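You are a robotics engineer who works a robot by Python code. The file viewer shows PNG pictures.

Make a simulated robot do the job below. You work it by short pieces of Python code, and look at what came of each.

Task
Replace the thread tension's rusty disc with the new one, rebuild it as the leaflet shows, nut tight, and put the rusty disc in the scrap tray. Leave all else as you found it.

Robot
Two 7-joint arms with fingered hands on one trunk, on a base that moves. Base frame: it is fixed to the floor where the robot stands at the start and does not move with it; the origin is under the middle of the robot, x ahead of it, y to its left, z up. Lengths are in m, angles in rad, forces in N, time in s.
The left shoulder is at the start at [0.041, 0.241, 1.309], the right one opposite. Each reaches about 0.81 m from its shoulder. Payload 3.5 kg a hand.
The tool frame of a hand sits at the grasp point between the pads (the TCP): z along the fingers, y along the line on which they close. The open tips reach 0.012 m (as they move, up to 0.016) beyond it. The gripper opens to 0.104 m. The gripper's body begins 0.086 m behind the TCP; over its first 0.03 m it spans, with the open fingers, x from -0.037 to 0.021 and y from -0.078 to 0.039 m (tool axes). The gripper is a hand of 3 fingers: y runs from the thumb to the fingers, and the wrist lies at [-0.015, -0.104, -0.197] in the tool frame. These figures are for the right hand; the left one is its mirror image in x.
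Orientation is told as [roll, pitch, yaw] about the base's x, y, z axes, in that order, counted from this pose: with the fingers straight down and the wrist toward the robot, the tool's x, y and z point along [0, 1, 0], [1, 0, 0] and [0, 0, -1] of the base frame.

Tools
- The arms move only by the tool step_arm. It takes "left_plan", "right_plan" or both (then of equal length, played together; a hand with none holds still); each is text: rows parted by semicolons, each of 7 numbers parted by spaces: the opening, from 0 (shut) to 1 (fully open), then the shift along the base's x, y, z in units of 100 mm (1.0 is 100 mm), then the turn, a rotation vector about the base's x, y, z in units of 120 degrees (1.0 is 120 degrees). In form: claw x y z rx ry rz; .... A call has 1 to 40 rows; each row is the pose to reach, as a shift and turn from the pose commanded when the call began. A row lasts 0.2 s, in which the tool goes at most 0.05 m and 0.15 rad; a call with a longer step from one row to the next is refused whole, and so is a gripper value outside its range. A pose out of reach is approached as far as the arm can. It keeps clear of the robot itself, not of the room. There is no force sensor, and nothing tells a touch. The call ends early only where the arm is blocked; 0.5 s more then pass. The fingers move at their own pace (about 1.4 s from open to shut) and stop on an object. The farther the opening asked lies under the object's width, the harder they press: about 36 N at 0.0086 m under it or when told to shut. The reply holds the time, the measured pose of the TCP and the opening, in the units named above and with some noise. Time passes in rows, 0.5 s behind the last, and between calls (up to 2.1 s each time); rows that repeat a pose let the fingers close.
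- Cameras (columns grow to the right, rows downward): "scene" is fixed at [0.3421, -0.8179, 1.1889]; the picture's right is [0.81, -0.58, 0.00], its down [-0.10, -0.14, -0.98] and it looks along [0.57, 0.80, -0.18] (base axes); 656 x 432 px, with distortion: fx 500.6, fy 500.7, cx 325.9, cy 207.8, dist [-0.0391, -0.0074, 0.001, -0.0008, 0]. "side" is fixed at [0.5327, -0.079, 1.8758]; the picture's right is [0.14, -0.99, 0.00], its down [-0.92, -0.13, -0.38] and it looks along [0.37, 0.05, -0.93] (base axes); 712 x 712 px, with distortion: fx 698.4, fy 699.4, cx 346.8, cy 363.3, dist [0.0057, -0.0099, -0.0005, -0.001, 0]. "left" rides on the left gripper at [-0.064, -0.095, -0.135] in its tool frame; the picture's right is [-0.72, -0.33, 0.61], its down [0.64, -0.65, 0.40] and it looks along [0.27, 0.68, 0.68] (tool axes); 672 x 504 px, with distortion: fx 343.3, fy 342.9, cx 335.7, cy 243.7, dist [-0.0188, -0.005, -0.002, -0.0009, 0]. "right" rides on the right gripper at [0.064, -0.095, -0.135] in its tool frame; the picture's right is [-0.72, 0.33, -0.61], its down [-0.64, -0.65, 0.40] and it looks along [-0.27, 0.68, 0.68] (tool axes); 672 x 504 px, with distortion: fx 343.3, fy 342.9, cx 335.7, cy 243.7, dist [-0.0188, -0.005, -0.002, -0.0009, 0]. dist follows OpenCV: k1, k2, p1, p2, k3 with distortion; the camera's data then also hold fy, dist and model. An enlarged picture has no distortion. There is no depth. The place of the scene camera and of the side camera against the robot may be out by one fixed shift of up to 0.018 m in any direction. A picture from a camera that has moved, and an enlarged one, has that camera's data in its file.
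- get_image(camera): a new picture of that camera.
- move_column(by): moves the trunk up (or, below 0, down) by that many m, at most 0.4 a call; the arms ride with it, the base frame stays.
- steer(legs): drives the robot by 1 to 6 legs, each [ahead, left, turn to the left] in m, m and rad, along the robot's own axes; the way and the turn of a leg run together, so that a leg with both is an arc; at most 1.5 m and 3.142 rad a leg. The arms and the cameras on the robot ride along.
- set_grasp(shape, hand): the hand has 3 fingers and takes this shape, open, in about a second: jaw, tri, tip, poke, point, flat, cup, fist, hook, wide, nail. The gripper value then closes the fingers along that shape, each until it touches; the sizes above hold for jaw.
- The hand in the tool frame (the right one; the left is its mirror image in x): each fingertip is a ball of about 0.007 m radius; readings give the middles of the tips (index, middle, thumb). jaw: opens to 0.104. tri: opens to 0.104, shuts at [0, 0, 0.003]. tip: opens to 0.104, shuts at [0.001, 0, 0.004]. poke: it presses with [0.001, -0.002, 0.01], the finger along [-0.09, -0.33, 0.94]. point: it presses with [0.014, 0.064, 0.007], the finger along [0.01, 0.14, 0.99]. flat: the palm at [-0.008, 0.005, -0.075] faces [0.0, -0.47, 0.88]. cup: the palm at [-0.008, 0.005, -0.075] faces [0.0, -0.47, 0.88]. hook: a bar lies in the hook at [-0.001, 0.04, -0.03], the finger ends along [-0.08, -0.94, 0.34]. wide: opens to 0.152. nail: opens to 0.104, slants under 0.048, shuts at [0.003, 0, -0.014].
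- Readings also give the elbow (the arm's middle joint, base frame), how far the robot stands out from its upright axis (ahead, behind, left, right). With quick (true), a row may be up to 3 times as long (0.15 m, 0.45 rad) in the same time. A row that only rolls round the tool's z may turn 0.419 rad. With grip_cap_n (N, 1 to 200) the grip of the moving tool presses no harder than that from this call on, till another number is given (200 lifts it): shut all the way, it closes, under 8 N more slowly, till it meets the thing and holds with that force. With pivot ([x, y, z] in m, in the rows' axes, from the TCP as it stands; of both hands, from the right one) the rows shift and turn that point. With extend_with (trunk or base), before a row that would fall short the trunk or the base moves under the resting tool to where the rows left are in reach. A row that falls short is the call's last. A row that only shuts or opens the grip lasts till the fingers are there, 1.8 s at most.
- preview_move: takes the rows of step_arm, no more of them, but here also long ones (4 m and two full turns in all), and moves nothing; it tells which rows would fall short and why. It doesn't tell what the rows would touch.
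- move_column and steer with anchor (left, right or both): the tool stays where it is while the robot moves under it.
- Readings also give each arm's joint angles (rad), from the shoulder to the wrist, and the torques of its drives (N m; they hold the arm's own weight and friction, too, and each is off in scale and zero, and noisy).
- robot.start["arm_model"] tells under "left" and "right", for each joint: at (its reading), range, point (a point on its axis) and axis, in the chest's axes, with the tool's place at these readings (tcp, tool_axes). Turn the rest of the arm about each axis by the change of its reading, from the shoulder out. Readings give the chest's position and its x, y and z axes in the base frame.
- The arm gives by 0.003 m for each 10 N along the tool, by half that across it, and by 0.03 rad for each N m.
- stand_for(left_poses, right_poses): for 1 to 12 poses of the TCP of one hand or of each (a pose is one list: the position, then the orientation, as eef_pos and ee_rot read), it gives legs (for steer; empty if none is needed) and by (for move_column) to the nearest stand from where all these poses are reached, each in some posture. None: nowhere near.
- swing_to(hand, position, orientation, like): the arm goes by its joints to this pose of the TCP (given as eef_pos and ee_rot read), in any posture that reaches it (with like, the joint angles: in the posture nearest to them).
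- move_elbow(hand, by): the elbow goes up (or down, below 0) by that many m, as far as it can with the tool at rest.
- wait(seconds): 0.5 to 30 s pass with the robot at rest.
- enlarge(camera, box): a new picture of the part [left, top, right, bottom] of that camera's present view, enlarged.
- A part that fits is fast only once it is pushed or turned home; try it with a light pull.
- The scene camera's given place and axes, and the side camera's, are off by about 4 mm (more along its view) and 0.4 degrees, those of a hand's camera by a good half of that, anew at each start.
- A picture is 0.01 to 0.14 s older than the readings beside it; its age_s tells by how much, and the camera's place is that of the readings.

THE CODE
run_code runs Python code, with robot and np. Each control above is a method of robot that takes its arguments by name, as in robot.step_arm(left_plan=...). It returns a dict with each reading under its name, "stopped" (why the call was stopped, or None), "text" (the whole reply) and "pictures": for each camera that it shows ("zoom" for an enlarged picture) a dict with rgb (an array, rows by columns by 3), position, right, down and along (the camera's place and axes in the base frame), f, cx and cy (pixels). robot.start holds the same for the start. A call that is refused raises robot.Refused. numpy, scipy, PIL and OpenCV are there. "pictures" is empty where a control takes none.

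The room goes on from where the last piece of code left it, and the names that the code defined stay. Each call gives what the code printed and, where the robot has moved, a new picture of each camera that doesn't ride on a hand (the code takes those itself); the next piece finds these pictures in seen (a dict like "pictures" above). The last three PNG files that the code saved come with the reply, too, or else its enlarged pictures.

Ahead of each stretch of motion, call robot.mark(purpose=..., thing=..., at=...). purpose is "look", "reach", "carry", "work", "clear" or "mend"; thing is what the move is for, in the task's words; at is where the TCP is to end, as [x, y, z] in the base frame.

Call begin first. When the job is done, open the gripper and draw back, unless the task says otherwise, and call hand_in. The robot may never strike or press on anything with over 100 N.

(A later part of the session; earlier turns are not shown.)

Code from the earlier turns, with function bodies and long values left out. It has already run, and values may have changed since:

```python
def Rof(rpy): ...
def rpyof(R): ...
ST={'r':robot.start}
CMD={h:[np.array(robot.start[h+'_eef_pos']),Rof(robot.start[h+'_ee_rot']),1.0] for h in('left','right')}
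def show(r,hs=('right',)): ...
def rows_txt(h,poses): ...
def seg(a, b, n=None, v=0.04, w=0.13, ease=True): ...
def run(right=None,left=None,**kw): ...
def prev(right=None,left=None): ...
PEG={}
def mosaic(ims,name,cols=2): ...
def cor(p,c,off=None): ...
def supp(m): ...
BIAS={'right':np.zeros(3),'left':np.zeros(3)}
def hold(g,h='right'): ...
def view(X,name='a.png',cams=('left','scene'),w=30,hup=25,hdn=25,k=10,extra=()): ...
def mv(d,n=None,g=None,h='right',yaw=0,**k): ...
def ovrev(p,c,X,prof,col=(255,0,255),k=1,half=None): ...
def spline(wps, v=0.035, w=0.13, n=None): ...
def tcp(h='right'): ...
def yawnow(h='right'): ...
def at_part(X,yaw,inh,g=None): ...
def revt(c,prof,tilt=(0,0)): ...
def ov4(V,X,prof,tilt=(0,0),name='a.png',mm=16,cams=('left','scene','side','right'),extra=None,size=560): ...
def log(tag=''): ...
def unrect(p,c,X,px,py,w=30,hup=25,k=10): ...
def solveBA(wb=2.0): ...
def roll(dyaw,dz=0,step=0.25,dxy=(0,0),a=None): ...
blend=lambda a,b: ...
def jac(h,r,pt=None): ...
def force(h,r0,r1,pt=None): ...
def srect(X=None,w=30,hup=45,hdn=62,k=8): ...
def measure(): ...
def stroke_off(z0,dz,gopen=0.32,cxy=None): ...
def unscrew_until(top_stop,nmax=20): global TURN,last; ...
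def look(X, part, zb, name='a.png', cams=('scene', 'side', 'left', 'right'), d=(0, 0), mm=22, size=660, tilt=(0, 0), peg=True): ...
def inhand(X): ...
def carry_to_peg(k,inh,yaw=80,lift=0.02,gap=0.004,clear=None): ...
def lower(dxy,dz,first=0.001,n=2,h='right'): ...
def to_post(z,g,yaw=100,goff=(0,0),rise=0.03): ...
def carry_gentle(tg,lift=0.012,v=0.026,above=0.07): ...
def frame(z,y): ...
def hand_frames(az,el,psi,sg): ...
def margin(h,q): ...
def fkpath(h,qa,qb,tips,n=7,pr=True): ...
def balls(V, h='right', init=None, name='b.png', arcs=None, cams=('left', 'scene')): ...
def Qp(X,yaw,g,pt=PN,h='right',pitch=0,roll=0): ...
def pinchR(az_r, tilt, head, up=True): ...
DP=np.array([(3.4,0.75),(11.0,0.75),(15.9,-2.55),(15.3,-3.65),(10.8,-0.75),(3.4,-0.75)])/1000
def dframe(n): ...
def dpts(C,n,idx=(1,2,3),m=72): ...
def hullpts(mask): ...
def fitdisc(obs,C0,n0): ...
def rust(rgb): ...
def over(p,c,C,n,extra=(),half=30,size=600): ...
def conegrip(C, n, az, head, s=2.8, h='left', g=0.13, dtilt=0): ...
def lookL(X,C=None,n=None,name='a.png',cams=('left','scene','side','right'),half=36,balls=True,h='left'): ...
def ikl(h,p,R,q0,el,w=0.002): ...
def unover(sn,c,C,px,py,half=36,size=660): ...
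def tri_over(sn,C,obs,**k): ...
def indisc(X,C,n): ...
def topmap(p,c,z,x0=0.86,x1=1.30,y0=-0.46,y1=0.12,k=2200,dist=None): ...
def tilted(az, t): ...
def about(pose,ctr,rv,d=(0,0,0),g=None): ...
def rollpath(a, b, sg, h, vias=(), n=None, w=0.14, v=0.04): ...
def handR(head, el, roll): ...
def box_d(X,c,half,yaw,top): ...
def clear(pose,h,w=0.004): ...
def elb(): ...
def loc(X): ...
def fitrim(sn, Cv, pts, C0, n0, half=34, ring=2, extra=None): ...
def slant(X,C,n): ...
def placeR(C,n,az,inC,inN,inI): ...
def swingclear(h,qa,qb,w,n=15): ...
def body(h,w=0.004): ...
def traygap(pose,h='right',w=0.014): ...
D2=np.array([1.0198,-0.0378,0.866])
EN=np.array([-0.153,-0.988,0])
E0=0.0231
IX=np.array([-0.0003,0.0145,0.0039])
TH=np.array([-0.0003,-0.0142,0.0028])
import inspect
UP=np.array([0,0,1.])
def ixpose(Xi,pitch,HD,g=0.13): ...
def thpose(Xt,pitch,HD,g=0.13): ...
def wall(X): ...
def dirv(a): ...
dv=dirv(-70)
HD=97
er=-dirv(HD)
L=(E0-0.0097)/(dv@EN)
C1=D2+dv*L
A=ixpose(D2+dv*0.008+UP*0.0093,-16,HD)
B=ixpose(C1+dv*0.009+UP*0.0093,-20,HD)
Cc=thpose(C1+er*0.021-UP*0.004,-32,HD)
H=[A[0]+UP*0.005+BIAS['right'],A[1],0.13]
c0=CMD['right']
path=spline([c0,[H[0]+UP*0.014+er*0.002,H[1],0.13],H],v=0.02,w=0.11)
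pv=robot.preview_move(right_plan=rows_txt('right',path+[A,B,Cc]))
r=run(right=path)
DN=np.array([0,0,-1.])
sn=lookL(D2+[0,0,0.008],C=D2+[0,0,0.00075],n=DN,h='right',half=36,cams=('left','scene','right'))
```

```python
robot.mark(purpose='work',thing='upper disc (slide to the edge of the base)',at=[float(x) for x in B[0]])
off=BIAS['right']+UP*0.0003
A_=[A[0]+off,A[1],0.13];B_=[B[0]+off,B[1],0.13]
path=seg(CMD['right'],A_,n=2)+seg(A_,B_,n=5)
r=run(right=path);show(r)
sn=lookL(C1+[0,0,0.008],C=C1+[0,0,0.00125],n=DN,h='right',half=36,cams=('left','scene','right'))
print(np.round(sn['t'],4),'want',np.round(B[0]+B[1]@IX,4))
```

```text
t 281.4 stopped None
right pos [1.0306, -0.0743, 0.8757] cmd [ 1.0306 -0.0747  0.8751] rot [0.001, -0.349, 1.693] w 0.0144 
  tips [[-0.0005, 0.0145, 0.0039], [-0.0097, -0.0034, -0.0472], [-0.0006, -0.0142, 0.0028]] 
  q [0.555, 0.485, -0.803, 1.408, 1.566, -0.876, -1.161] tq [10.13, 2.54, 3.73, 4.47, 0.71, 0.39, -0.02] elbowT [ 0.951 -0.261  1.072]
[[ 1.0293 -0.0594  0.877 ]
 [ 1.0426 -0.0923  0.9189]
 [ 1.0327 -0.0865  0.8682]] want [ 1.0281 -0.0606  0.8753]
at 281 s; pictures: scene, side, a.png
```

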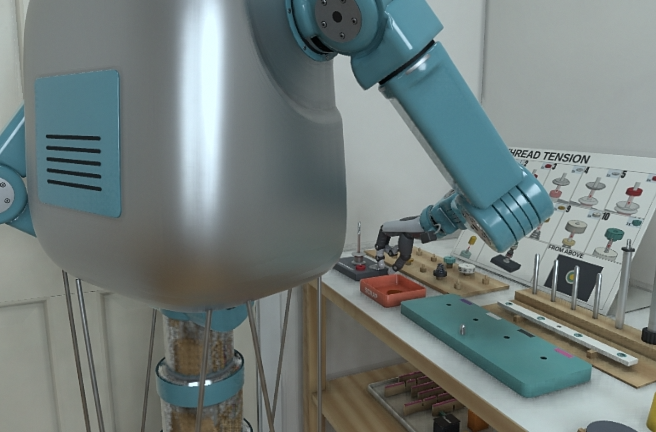

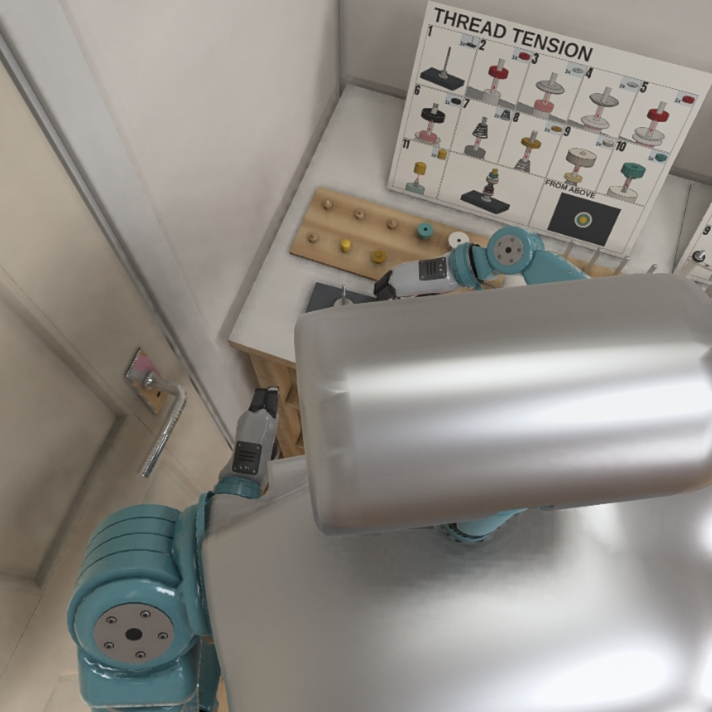

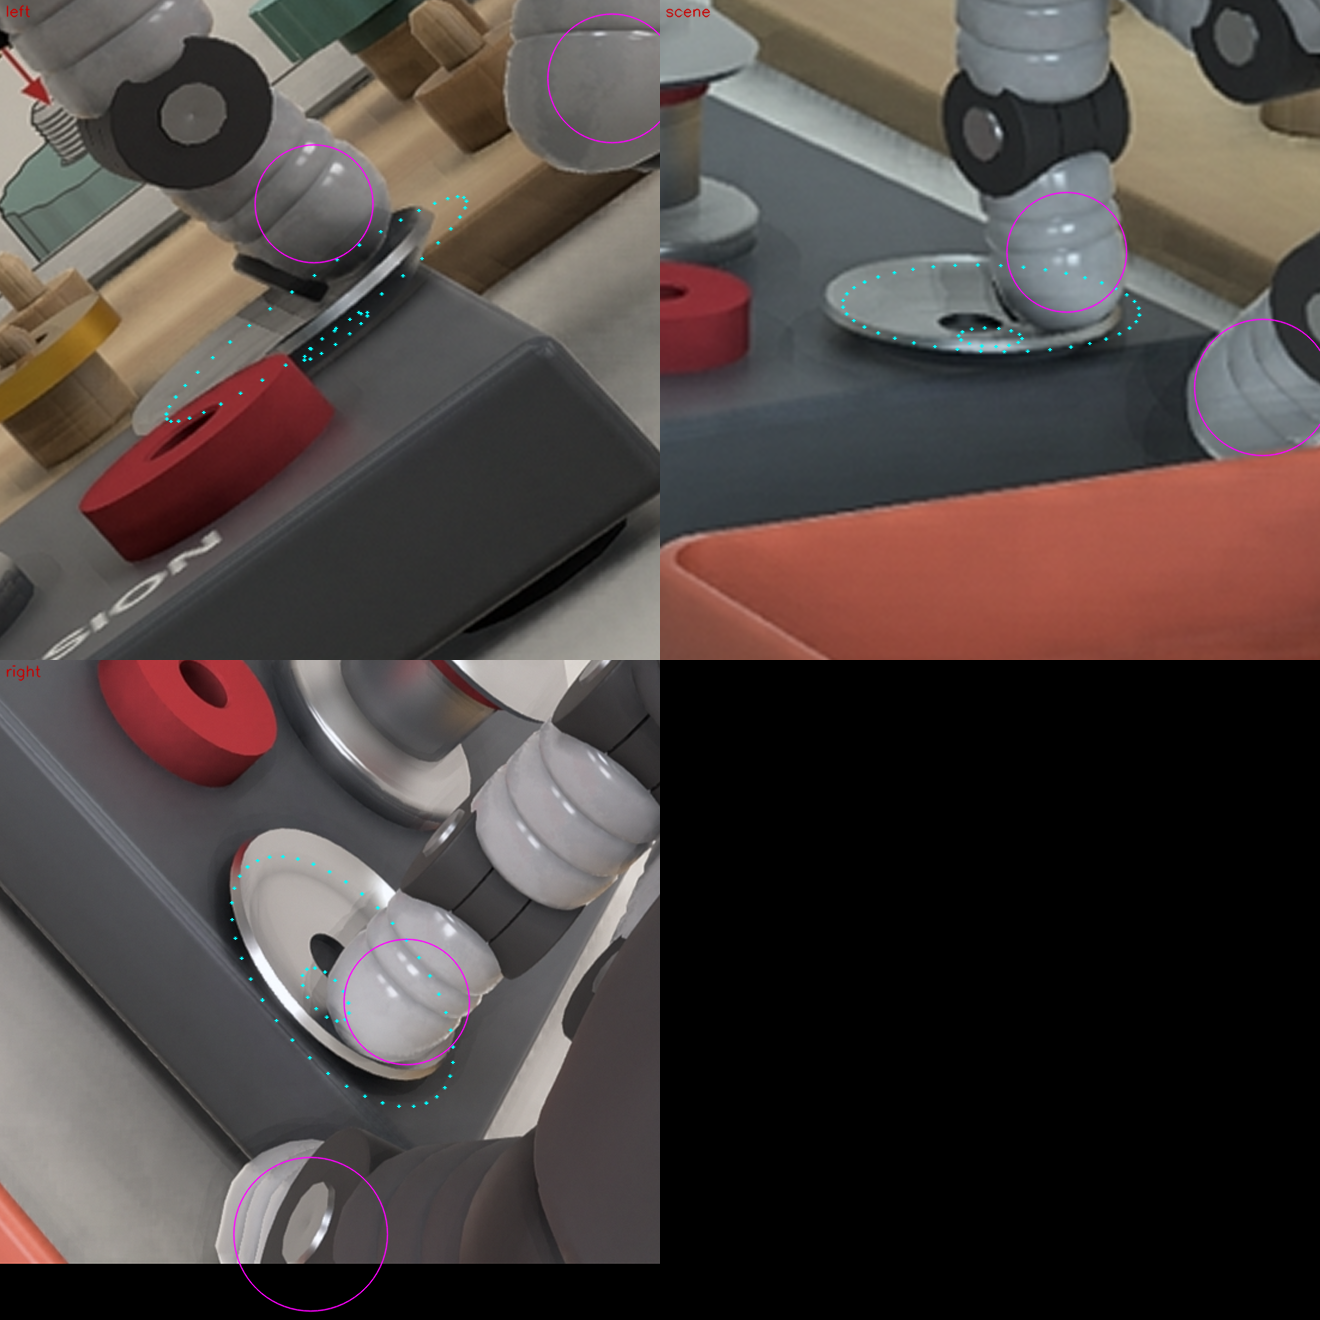

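```python
pts={'left':[(133,415),(150,385),(200,345),(250,312),(405,208),(425,210),(433,222),(415,252),(380,282),(330,318)],
'scene':[(165,297),(200,268),(290,254),(200,328),(260,345),(340,352),(420,338),(460,315)],
'right':[(230,225),(245,182),(285,168),(340,185),(385,228),(245,290),(290,360),(350,405),(405,420),(440,410)]}
Cv=C1+[0,0,0.00125]
Cf,nf,e=fitrim(sn,Cv,pts,Cv+[0,0.003,0],DN,half=36);print(Cf,nf,e,'wall',(E0-(Cf-D2)@EN)*1000)
Cf2,nf2,e=fitrim(sn,Cv,{k:pts[k] for k in('left','scene')},Cv+[0,0.003,0],DN,half=36);print(Cf2,nf2,e,'wall',(E0-(Cf2-D2)@EN)*1000)
# overlay with the wall's top edge
et=np.cross(EN,UP);edge=[(D2+EN*E0+et*s-UP*0.0015,0.0003) for s in np.linspace(-0.03,0.03,21)]
mosaic([over(sn[c],c,Cf,nf,edge,30,660) for c in('left','scene','right')],'a.png',2)
```

```text
[ 1.023  -0.0507  0.8683] [-0.0431  0.0243 -0.9988] 0.42999288818804293 wall 10.873967754273847
[ 1.0263 -0.0495  0.8674] [-0.0307 -0.0384 -0.9988] 0.10781910288053537 wall 12.571738231560635
at 281 s; pictures: a.png
```

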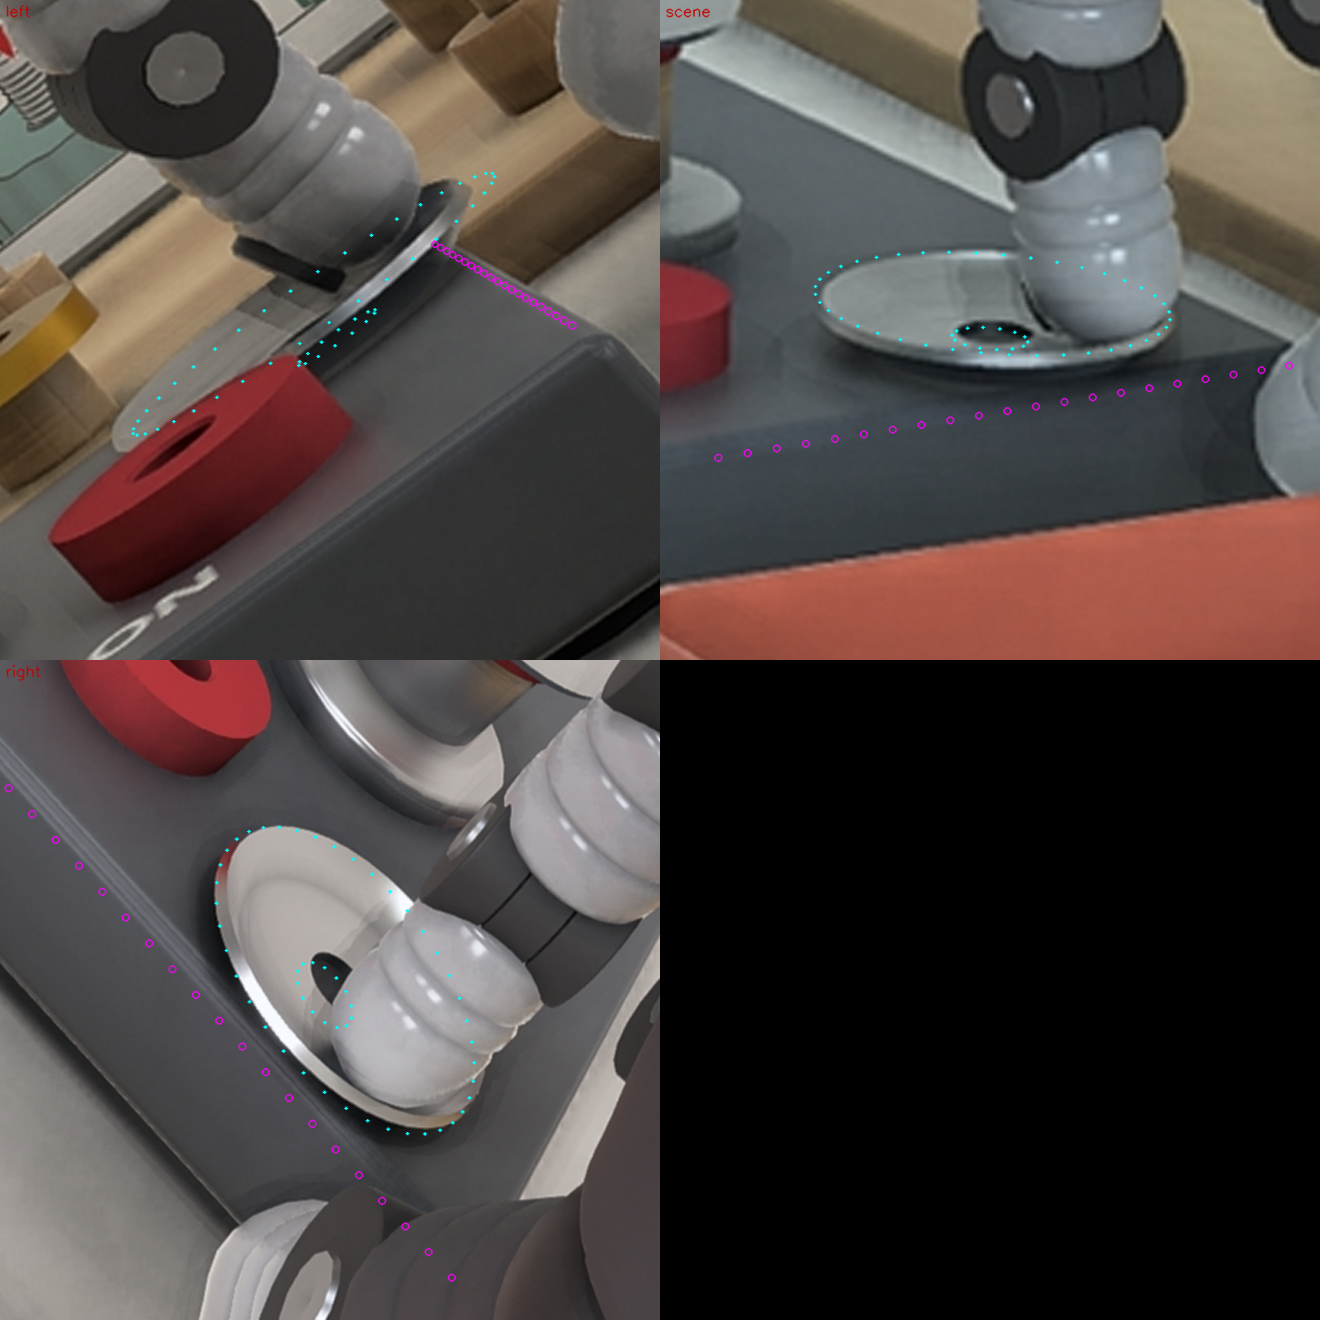

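```python
C2=np.array([1.0255,-0.0499,0.866])+dirv(-75)*0.0026
c0=CMD['right'];B2=[c0[0]+dirv(-75)*0.0027,c0[1],0.13]
Cc=thpose(C2+er*0.0222-UP*0.0038,-32,HD);print(wall(Cc[0]+Cc[1]@TH),traygap(Cc),traygap([B2[0]-BIAS['right'],B2[1]]))
Cc_=[Cc[0]+BIAS['right'],Cc[1],0.13]
mid=seg(B2,Cc_,n=2)[0];mid[0]=mid[0]+UP*0.0012
path=seg(c0,B2,n=1)+[B2]+seg(B2,mid,n=2)+seg(mid,Cc_,n=2)
for p in path:
    q_=[p[0]-BIAS['right'],p[1]];print(np.round(indisc(q_[0]+q_[1]@IX,C2,UP),1),np.round(indisc(q_[0]+q_[1]@TH,C2,UP),1),wall(q_[0]+q_[1]@TH),traygap(q_))
r=run(right=path);show(r)
sn=lookL(C2+er*0.008+[0,0,0.004],C=C2+[0,0,0.00135],n=DN,h='right',half=36,cams=('left','scene','right'))
print(np.round(sn['t'],4),'want',np.round(Cc[0]+Cc[1]@TH,4))
```

```text
(np.float64(11.7), np.float64(-3.8)) (np.float64(0.004), 9) (np.float64(0.0033), 8)
[11.1  9.6] [38.4  0.8] (np.float64(27.1), np.float64(0.8)) (np.float64(0.0033), 8)
[11.1  9.6] [38.4  0.8] (np.float64(27.1), np.float64(0.8)) (np.float64(0.0033), 8)
[ 7.6 10.4] [34.4  0.2] (np.float64(23.3), np.float64(0.2)) (np.float64(0.0043), 8)
[ 4.1 11.3] [30.4 -0.3] (np.float64(19.4), np.float64(-0.3)) (np.float64(0.0062), 8)
[ 0.7 10.9] [26.3 -2.1] (np.float64(15.6), np.float64(-2.1)) (np.float64(0.0048), 9)
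[ 2.7 10.5] [22.2 -3.8] (np.float64(11.7), np.float64(-3.8)) (np.float64(0.004), 9)
t 283.0 stopped None
right pos [1.0275, -0.0647, 0.8723] cmd [ 1.0283 -0.0632  0.8729] rot [0.0, -0.561, 1.694] w 0.0144 
  tips [[-0.0005, 0.0145, 0.0039], [-0.0097, -0.0034, -0.0472], [-0.0006, -0.0142, 0.0028]] 
  q [0.466, 0.408, -0.665, 1.269, 1.808, -0.915, -1.506] tq [9.75, 1.91, 2.78, 4.64, 0.73, 0.28, 0.06] elbowT [ 0.929 -0.25   1.054]
[[ 1.0262 -0.0504  0.8767]
 [ 1.0406 -0.0913  0.9105]
 [ 1.0294 -0.0751  0.8624]] want [ 1.0289 -0.0744  0.8622]
at 283 s; pictures: scene, side, a.png
```

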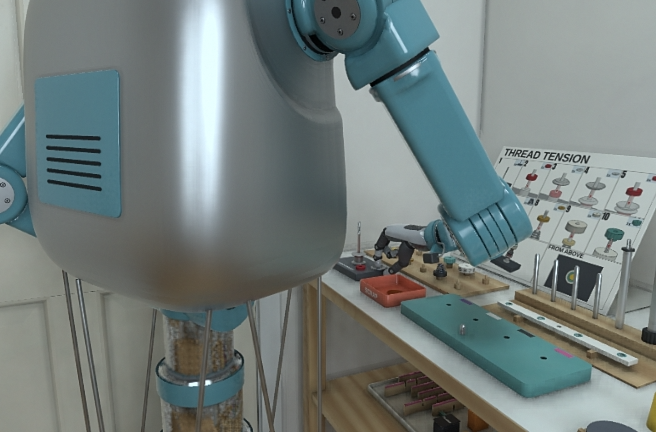

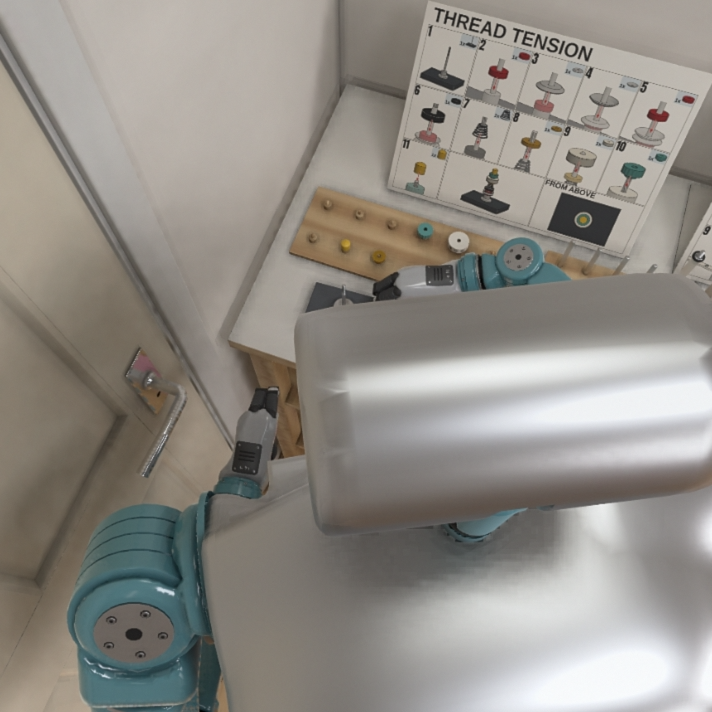

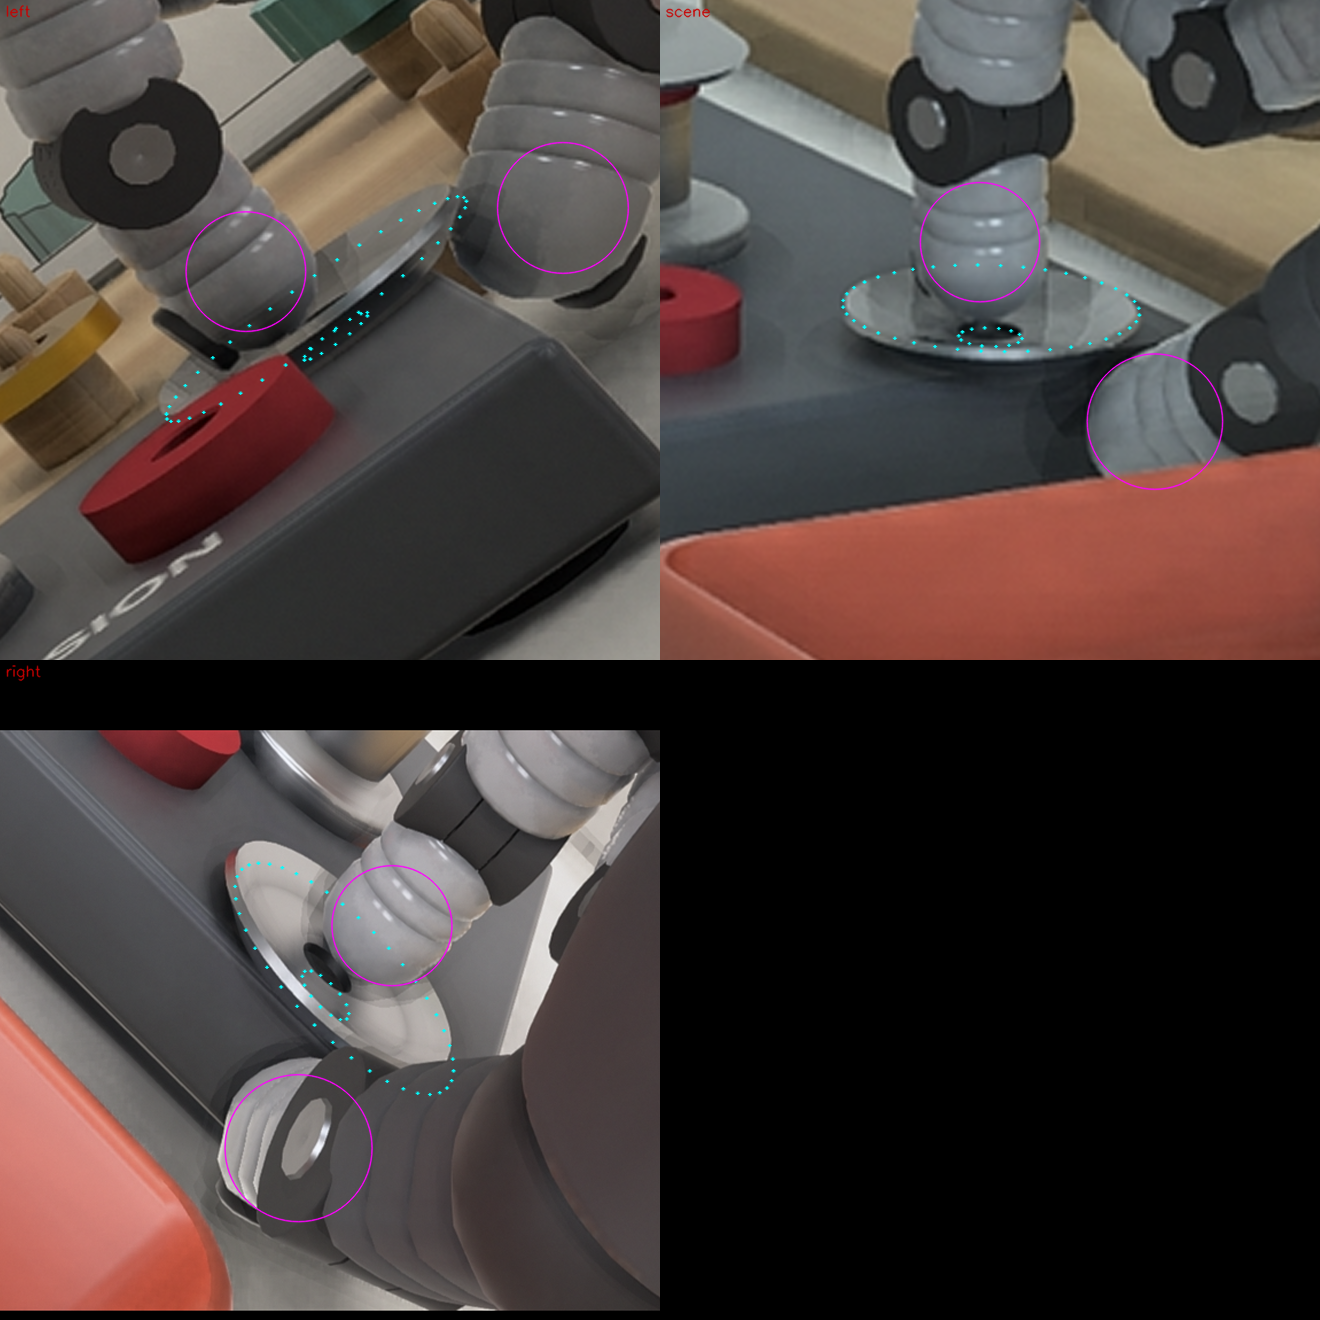

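```python
X=C2+er*0.012
sv=view(X,'a.png',cams=('left','scene'),w=26,hup=26,hdn=18,k=13)
q=cor(sv['left'],'left');d=X-q['position'];print(d,np.degrees(np.arctan2(d[1],d[0])),np.degrees(np.arcsin(d[2]/np.linalg.norm(d))))
```

```text
[ 0.3593 -0.0768 -0.0651] -12.064401427315046 -10.040937497510805
at 283 s; pictures: a.png
```

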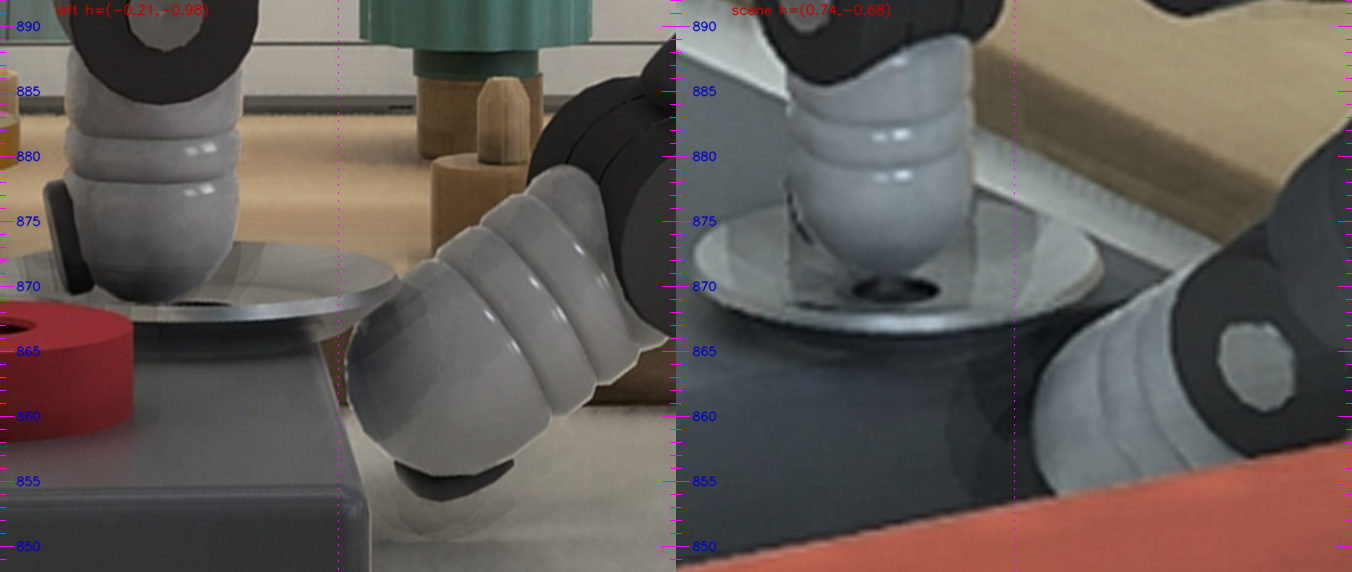

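```python
c0=CMD['right']
robot.mark(purpose='reach',thing='upper disc',at=[float(x) for x in c0[0]+UP*0.008])
path=[[c0[0]+UP*a/1000-er*b/1000,c0[1],0.13] for a,b in((2,0),(5,0.2),(7.6,0.6))]
path+=[[path[-1][0],c0[1],0.0]]
r=run(right=path,grip_cap_n=5);show(r)
sv=view(X+UP*0.006,'a.png',cams=('left','scene'),w=26,hup=26,hdn=18,k=13,extra=('right',))
```

```text
t 285.4 stopped None
right pos [1.0289, -0.0645, 0.8804] cmd [ 1.0282 -0.0626  0.8805] rot [0.001, -0.558, 1.695] w 0.0 
  tips [[0.0021, 0.0038, 0.0036], [-0.0098, -0.0028, -0.0524], [-0.0002, -0.0075, 0.0031]] 
  q [0.468, 0.422, -0.668, 1.306, 1.796, -0.909, -1.468] tq [9.81, 2.22, 2.7, 5.03, 0.83, 0.25, 0.05] elbowT [ 0.932 -0.255  1.058]
at 285 s; pictures: scene, side, a.png
```

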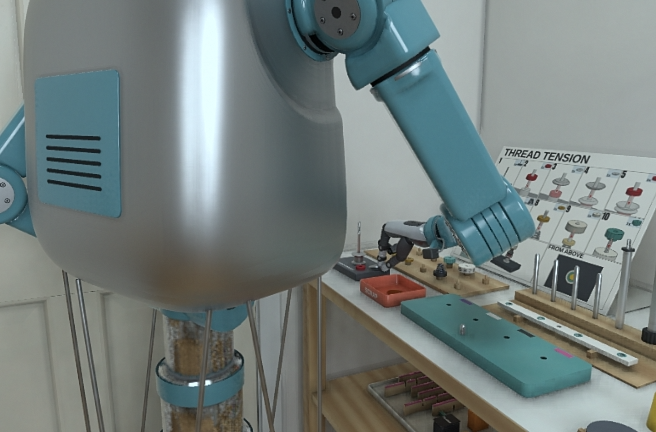

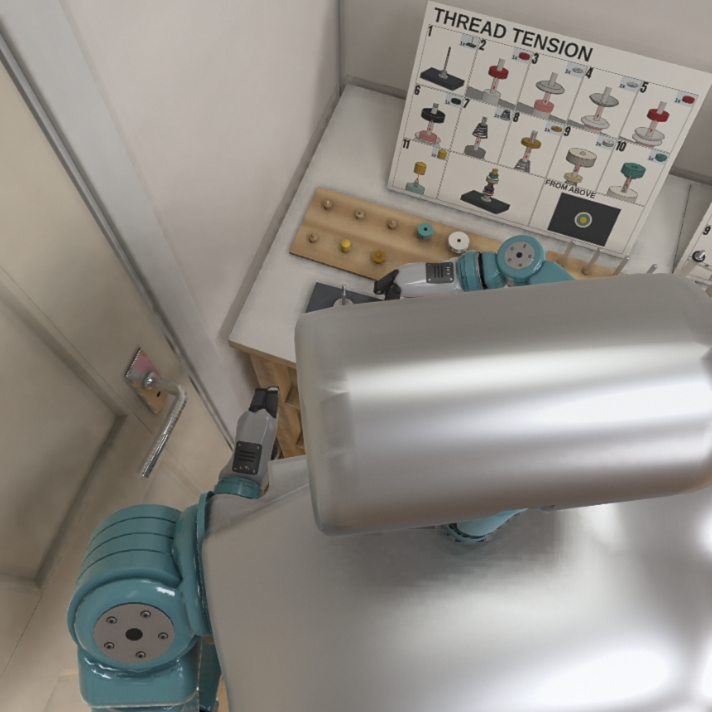

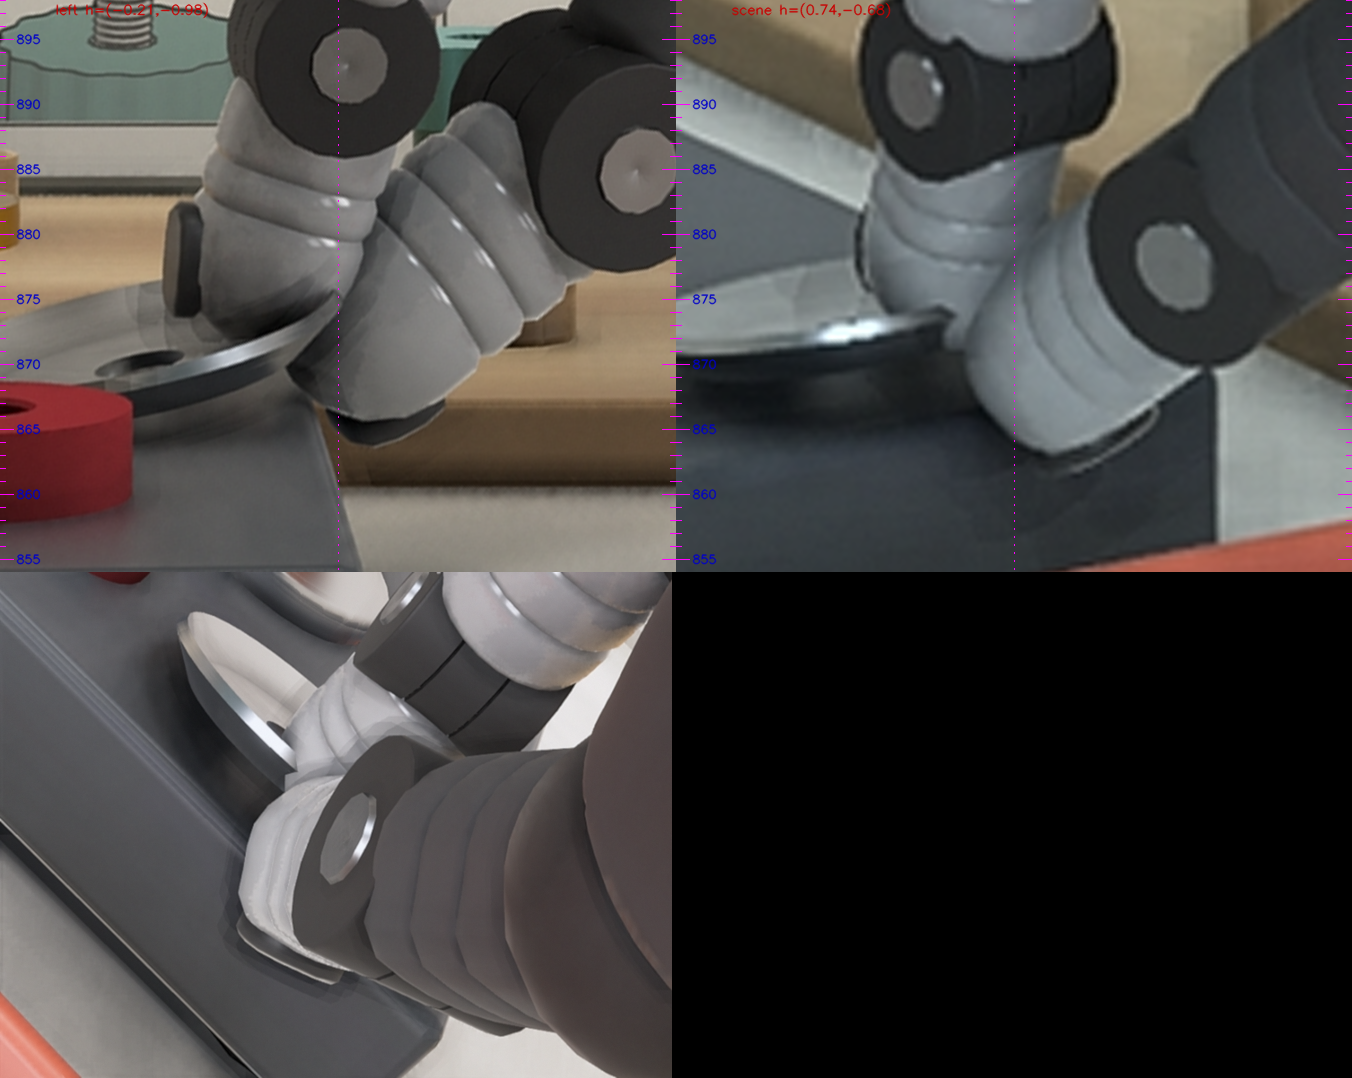

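```python
r=ST['r'];show(r)
Xp=tcp()+CMD['right'][1]@np.array([0,-0.001,0.0035])
sn=lookL(Xp+[0,0.008,-0.004],C=None,n=None,h='right',half=24,cams=('left','scene','right'))
print(np.round(sn['t'],4))
for k in ('inC','inN','inI','PT'):
    print(k,globals().get(k))
```

```text
t 285.4 stopped None
right pos [1.0289, -0.0645, 0.8804] cmd [ 1.0282 -0.0626  0.8805] rot [0.001, -0.558, 1.695] w 0.0 
  tips [[0.0021, 0.0038, 0.0036], [-0.0098, -0.0028, -0.0524], [-0.0002, -0.0075, 0.0031]] 
  q [0.468, 0.422, -0.668, 1.306, 1.796, -0.909, -1.468] tq [9.81, 2.22, 2.7, 5.03, 0.83, 0.25, 0.05] elbowT [ 0.932 -0.255  1.058]
[[ 1.0262 -0.0597  0.8794]
 [ 1.0424 -0.0932  0.9234]
 [ 1.0297 -0.0692  0.8738]]
inC [0.002  0.0007 0.0184]
inN [-0.1388 -0.88    0.4543]
inI [0.001  0.0022 0.0072]
PT {'left': array([-0.001,  0.   ,  0.004]), 'right': array([0.001, 0.   , 0.004])}
at 285 s; pictures: a.png
```

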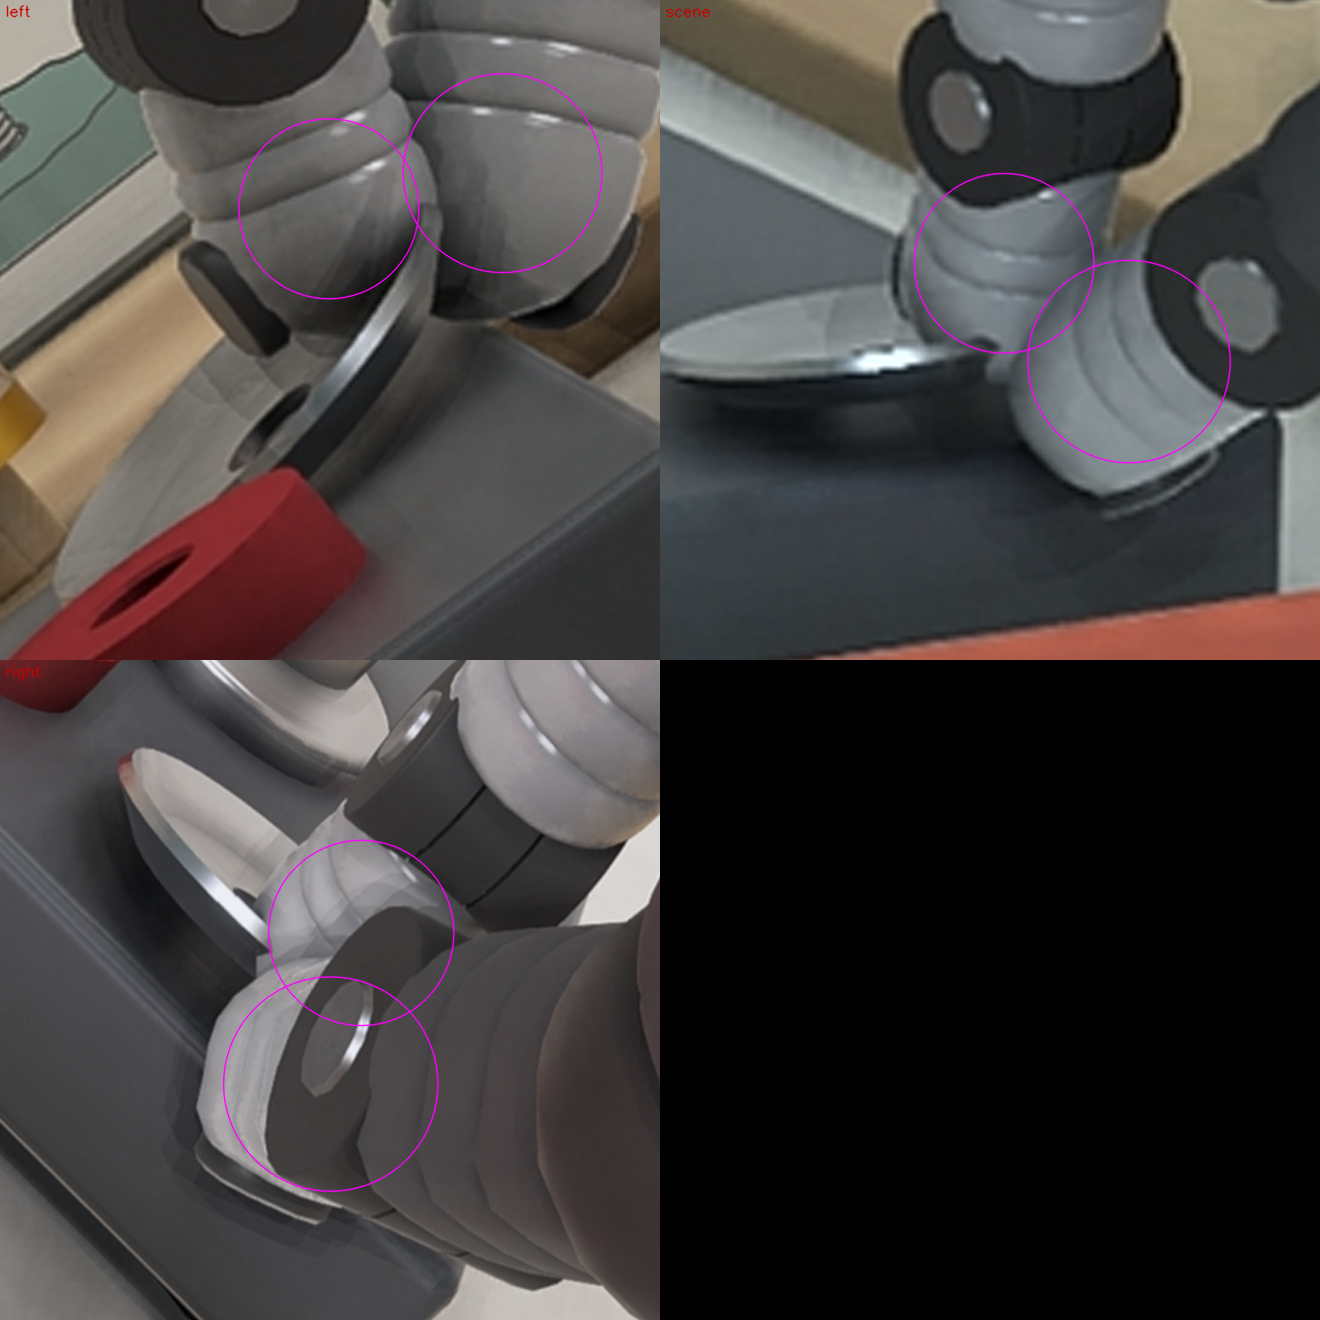

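```python
Cv=Xp+[0,0.008,-0.004]
pts={'left':[(52,580),(75,520),(130,440),(220,340),(425,205),(440,230),(425,310),(385,390),(325,465)],
'scene':[(2,352),(60,315),(150,292),(230,283),(30,392),(100,402),(200,400),(280,385)],
'right':[(120,105),(140,88),(200,110),(290,175),(125,140),(150,210),(200,265),(250,310)]}
n0=-(UP*np.cos(0.27)-er*np.sin(0.27))
Rh=Rof(r['right_ee_rot'])
for cs in (('left','scene','right'),('left','scene'),('left','right'),('right',)):
    Cf,nf,e=fitrim(sn,Cv,{k:pts[k] for k in cs},np.array([1.026,-0.049,0.870]),n0,half=24)
    print(cs,np.round(Cf,4),np.round(nf,3),round(e,2),'in hand',np.round(Rh.T@(Cf-tcp())*1000,1),np.round(Rh.T@nf,3),'ix',np.round(indisc(sn['t'][0],Cf,nf),1),'th',np.round(indisc(sn['t'][2],Cf,nf),1))
    if len(cs)==3: mosaic([over(sn[c],c,Cf,nf,[],24,660) for c in('left','scene','right')],'a.png',2)
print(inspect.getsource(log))
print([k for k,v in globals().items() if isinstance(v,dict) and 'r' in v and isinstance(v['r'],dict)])
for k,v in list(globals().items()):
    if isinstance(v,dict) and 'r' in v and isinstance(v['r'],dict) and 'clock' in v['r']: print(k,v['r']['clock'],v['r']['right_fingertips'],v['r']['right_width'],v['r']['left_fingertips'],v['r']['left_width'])
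```

```text
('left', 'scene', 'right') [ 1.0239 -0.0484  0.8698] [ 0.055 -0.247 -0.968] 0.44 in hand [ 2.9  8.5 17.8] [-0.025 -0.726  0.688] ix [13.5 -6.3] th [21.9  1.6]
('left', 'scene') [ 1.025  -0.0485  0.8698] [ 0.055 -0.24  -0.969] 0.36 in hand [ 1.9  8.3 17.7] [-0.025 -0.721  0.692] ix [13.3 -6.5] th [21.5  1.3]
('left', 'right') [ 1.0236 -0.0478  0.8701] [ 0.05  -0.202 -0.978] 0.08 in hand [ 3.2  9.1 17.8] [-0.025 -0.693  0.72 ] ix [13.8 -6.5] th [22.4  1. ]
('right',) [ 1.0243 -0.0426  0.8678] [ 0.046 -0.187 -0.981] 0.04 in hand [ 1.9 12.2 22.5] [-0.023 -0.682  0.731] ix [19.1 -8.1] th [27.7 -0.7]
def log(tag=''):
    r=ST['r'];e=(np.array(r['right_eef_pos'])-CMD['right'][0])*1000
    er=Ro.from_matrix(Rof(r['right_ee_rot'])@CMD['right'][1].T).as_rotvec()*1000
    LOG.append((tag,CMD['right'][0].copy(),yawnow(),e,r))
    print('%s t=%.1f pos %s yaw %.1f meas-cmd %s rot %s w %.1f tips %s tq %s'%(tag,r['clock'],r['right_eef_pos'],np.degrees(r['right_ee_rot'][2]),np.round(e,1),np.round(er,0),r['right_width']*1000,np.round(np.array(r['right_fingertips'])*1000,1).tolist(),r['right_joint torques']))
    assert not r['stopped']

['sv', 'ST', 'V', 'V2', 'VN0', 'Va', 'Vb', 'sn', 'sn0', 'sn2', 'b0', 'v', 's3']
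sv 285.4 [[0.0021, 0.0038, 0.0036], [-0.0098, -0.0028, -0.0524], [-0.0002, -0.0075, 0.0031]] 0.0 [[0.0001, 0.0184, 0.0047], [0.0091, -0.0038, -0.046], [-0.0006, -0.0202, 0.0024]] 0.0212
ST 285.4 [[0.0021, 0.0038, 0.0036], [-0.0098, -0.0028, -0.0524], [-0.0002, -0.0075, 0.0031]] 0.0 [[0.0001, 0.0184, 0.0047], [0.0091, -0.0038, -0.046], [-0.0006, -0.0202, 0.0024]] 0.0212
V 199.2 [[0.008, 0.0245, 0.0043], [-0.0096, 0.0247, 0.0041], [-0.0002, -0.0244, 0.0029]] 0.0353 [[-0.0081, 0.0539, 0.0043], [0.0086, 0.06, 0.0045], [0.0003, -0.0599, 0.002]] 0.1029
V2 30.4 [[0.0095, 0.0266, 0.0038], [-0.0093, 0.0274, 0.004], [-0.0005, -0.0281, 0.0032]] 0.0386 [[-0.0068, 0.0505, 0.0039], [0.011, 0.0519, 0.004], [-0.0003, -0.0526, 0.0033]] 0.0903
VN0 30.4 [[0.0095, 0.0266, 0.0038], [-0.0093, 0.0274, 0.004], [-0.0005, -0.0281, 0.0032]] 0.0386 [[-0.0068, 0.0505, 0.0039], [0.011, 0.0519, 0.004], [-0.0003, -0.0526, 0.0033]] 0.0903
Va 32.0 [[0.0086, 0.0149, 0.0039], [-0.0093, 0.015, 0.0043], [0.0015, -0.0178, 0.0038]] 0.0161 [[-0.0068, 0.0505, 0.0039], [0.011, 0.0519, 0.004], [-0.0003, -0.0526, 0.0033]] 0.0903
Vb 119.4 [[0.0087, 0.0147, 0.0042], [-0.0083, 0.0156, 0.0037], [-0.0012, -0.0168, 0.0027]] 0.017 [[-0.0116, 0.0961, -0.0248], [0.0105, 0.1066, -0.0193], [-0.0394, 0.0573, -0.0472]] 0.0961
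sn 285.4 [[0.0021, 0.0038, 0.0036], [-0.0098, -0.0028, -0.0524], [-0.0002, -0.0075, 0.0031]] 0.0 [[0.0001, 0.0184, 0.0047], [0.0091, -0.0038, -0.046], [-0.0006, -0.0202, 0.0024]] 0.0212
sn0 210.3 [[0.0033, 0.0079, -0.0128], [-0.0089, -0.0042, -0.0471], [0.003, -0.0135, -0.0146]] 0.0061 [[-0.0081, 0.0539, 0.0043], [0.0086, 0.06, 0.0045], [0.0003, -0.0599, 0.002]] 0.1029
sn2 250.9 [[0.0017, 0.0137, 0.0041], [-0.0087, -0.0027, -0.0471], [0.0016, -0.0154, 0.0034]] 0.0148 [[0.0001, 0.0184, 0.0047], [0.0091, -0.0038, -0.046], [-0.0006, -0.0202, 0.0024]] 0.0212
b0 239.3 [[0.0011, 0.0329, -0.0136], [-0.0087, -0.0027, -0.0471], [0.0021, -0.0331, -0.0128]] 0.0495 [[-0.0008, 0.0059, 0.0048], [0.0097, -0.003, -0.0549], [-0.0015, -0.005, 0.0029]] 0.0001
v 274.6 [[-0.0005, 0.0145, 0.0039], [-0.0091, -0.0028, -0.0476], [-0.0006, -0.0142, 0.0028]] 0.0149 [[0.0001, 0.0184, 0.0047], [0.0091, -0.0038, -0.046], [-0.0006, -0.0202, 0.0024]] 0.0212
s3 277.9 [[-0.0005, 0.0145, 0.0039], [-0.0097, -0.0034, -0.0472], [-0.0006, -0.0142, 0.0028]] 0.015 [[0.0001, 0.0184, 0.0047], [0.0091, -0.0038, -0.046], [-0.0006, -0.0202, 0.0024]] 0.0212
at 285 s; pictures: a.png
```

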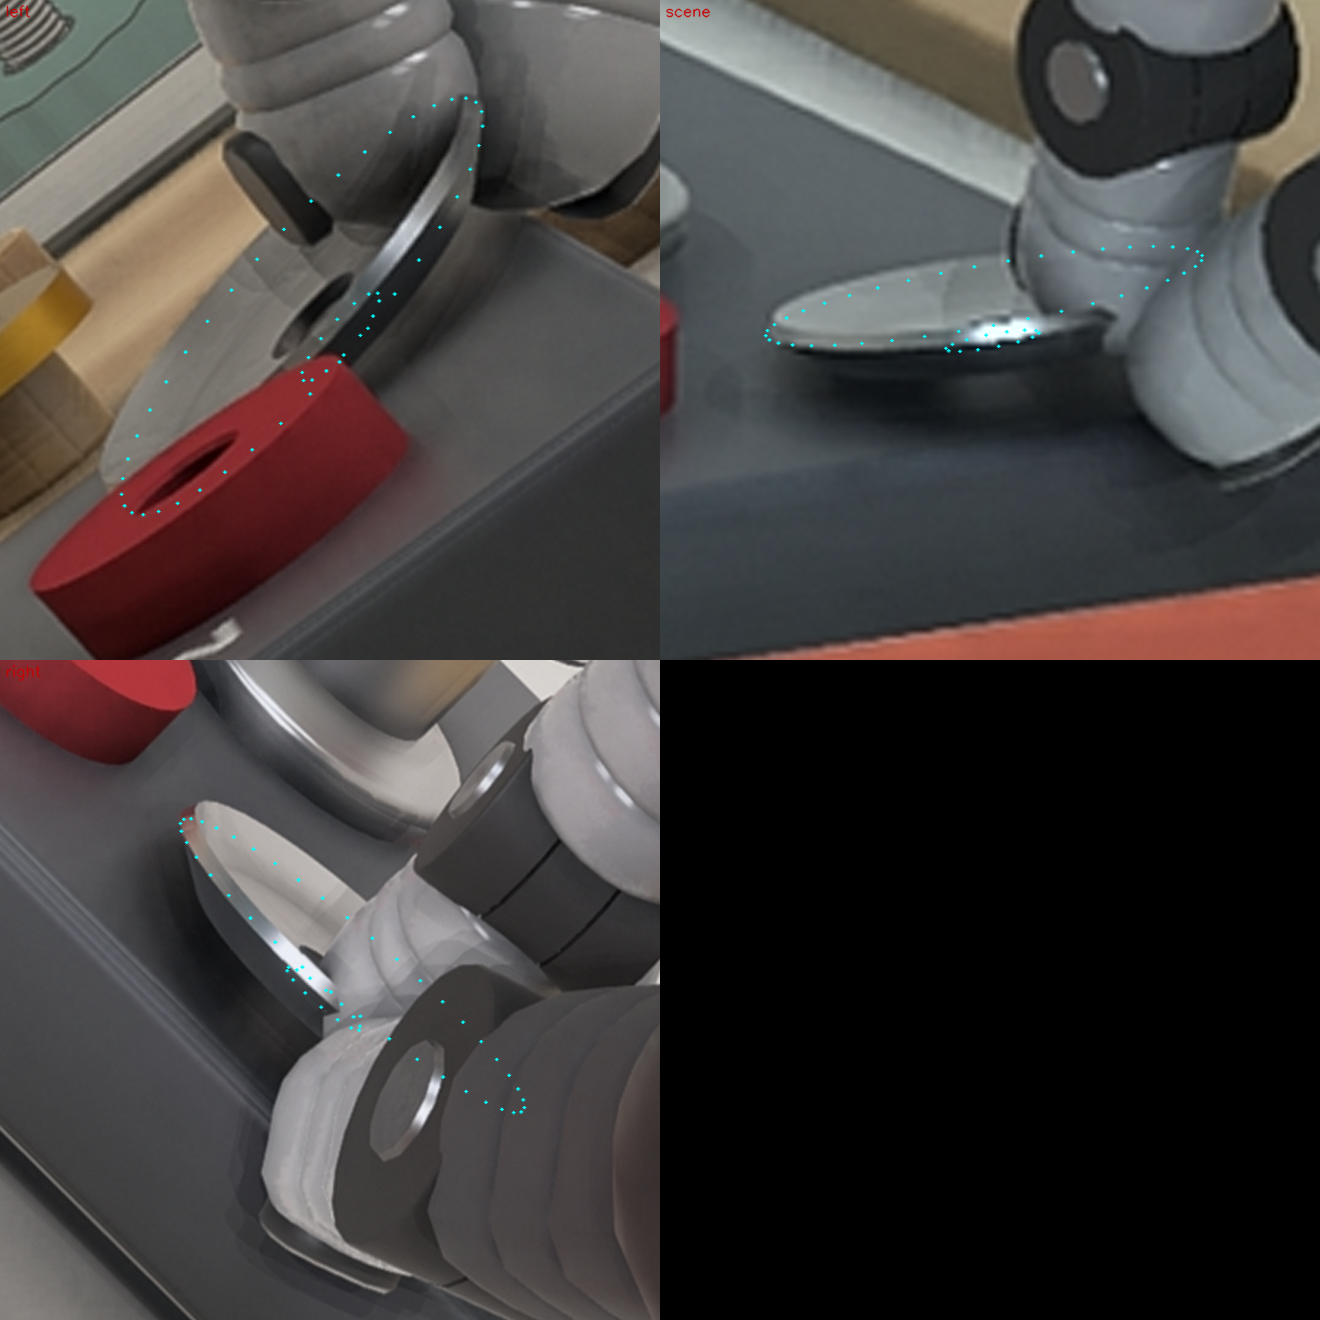

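```python
c0=CMD['right']
robot.mark(purpose='carry',thing='upper disc',at=[1.0153,-0.016,0.965])
PP=c0[0]+c0[1]@np.array([0.001,-0.0018,0.0034])
ax=np.cross(-er,UP)   # pitch axis
def pitched(pose,deg,d,ctr): return about(pose,ctr,ax*np.radians(deg),d)
t_=pitched(c0,6,UP*0.012,PP);print(np.degrees(rpyof(t_[1])),traygap(t_))
path=[pitched(c0,6*s,UP*0.012*s,PP) for s in(0.15,0.45,0.8,1.0)]
r=run(right=path);show(r)
Xp=tcp()+CMD['right'][1]@np.array([0,-0.001,0.0035]);Cv=Xp+[0,0.008,-0.006]
sn=lookL(Cv,C=None,n=None,h='right',half=26,cams=('left','scene','right'))
```

```text
[  0. -38.  97.] (np.float64(0.0163), 8)
t 286.8 stopped None
right pos [1.0283, -0.0628, 0.8937] cmd [ 1.0283 -0.063   0.8924] rot [0.0, -0.664, 1.693] w 0.0 
  tips [[0.0021, 0.0038, 0.0036], [-0.0084, -0.0033, -0.0565], [0.0003, -0.0062, 0.003]] 
  q [0.435, 0.398, -0.599, 1.274, 1.895, -0.958, -1.58] tq [10.01, 2.13, 2.61, 4.64, 0.78, 0.12, 0.05] elbowT [ 0.924 -0.25   1.053]
at 287 s; pictures: scene, side, a.png
```

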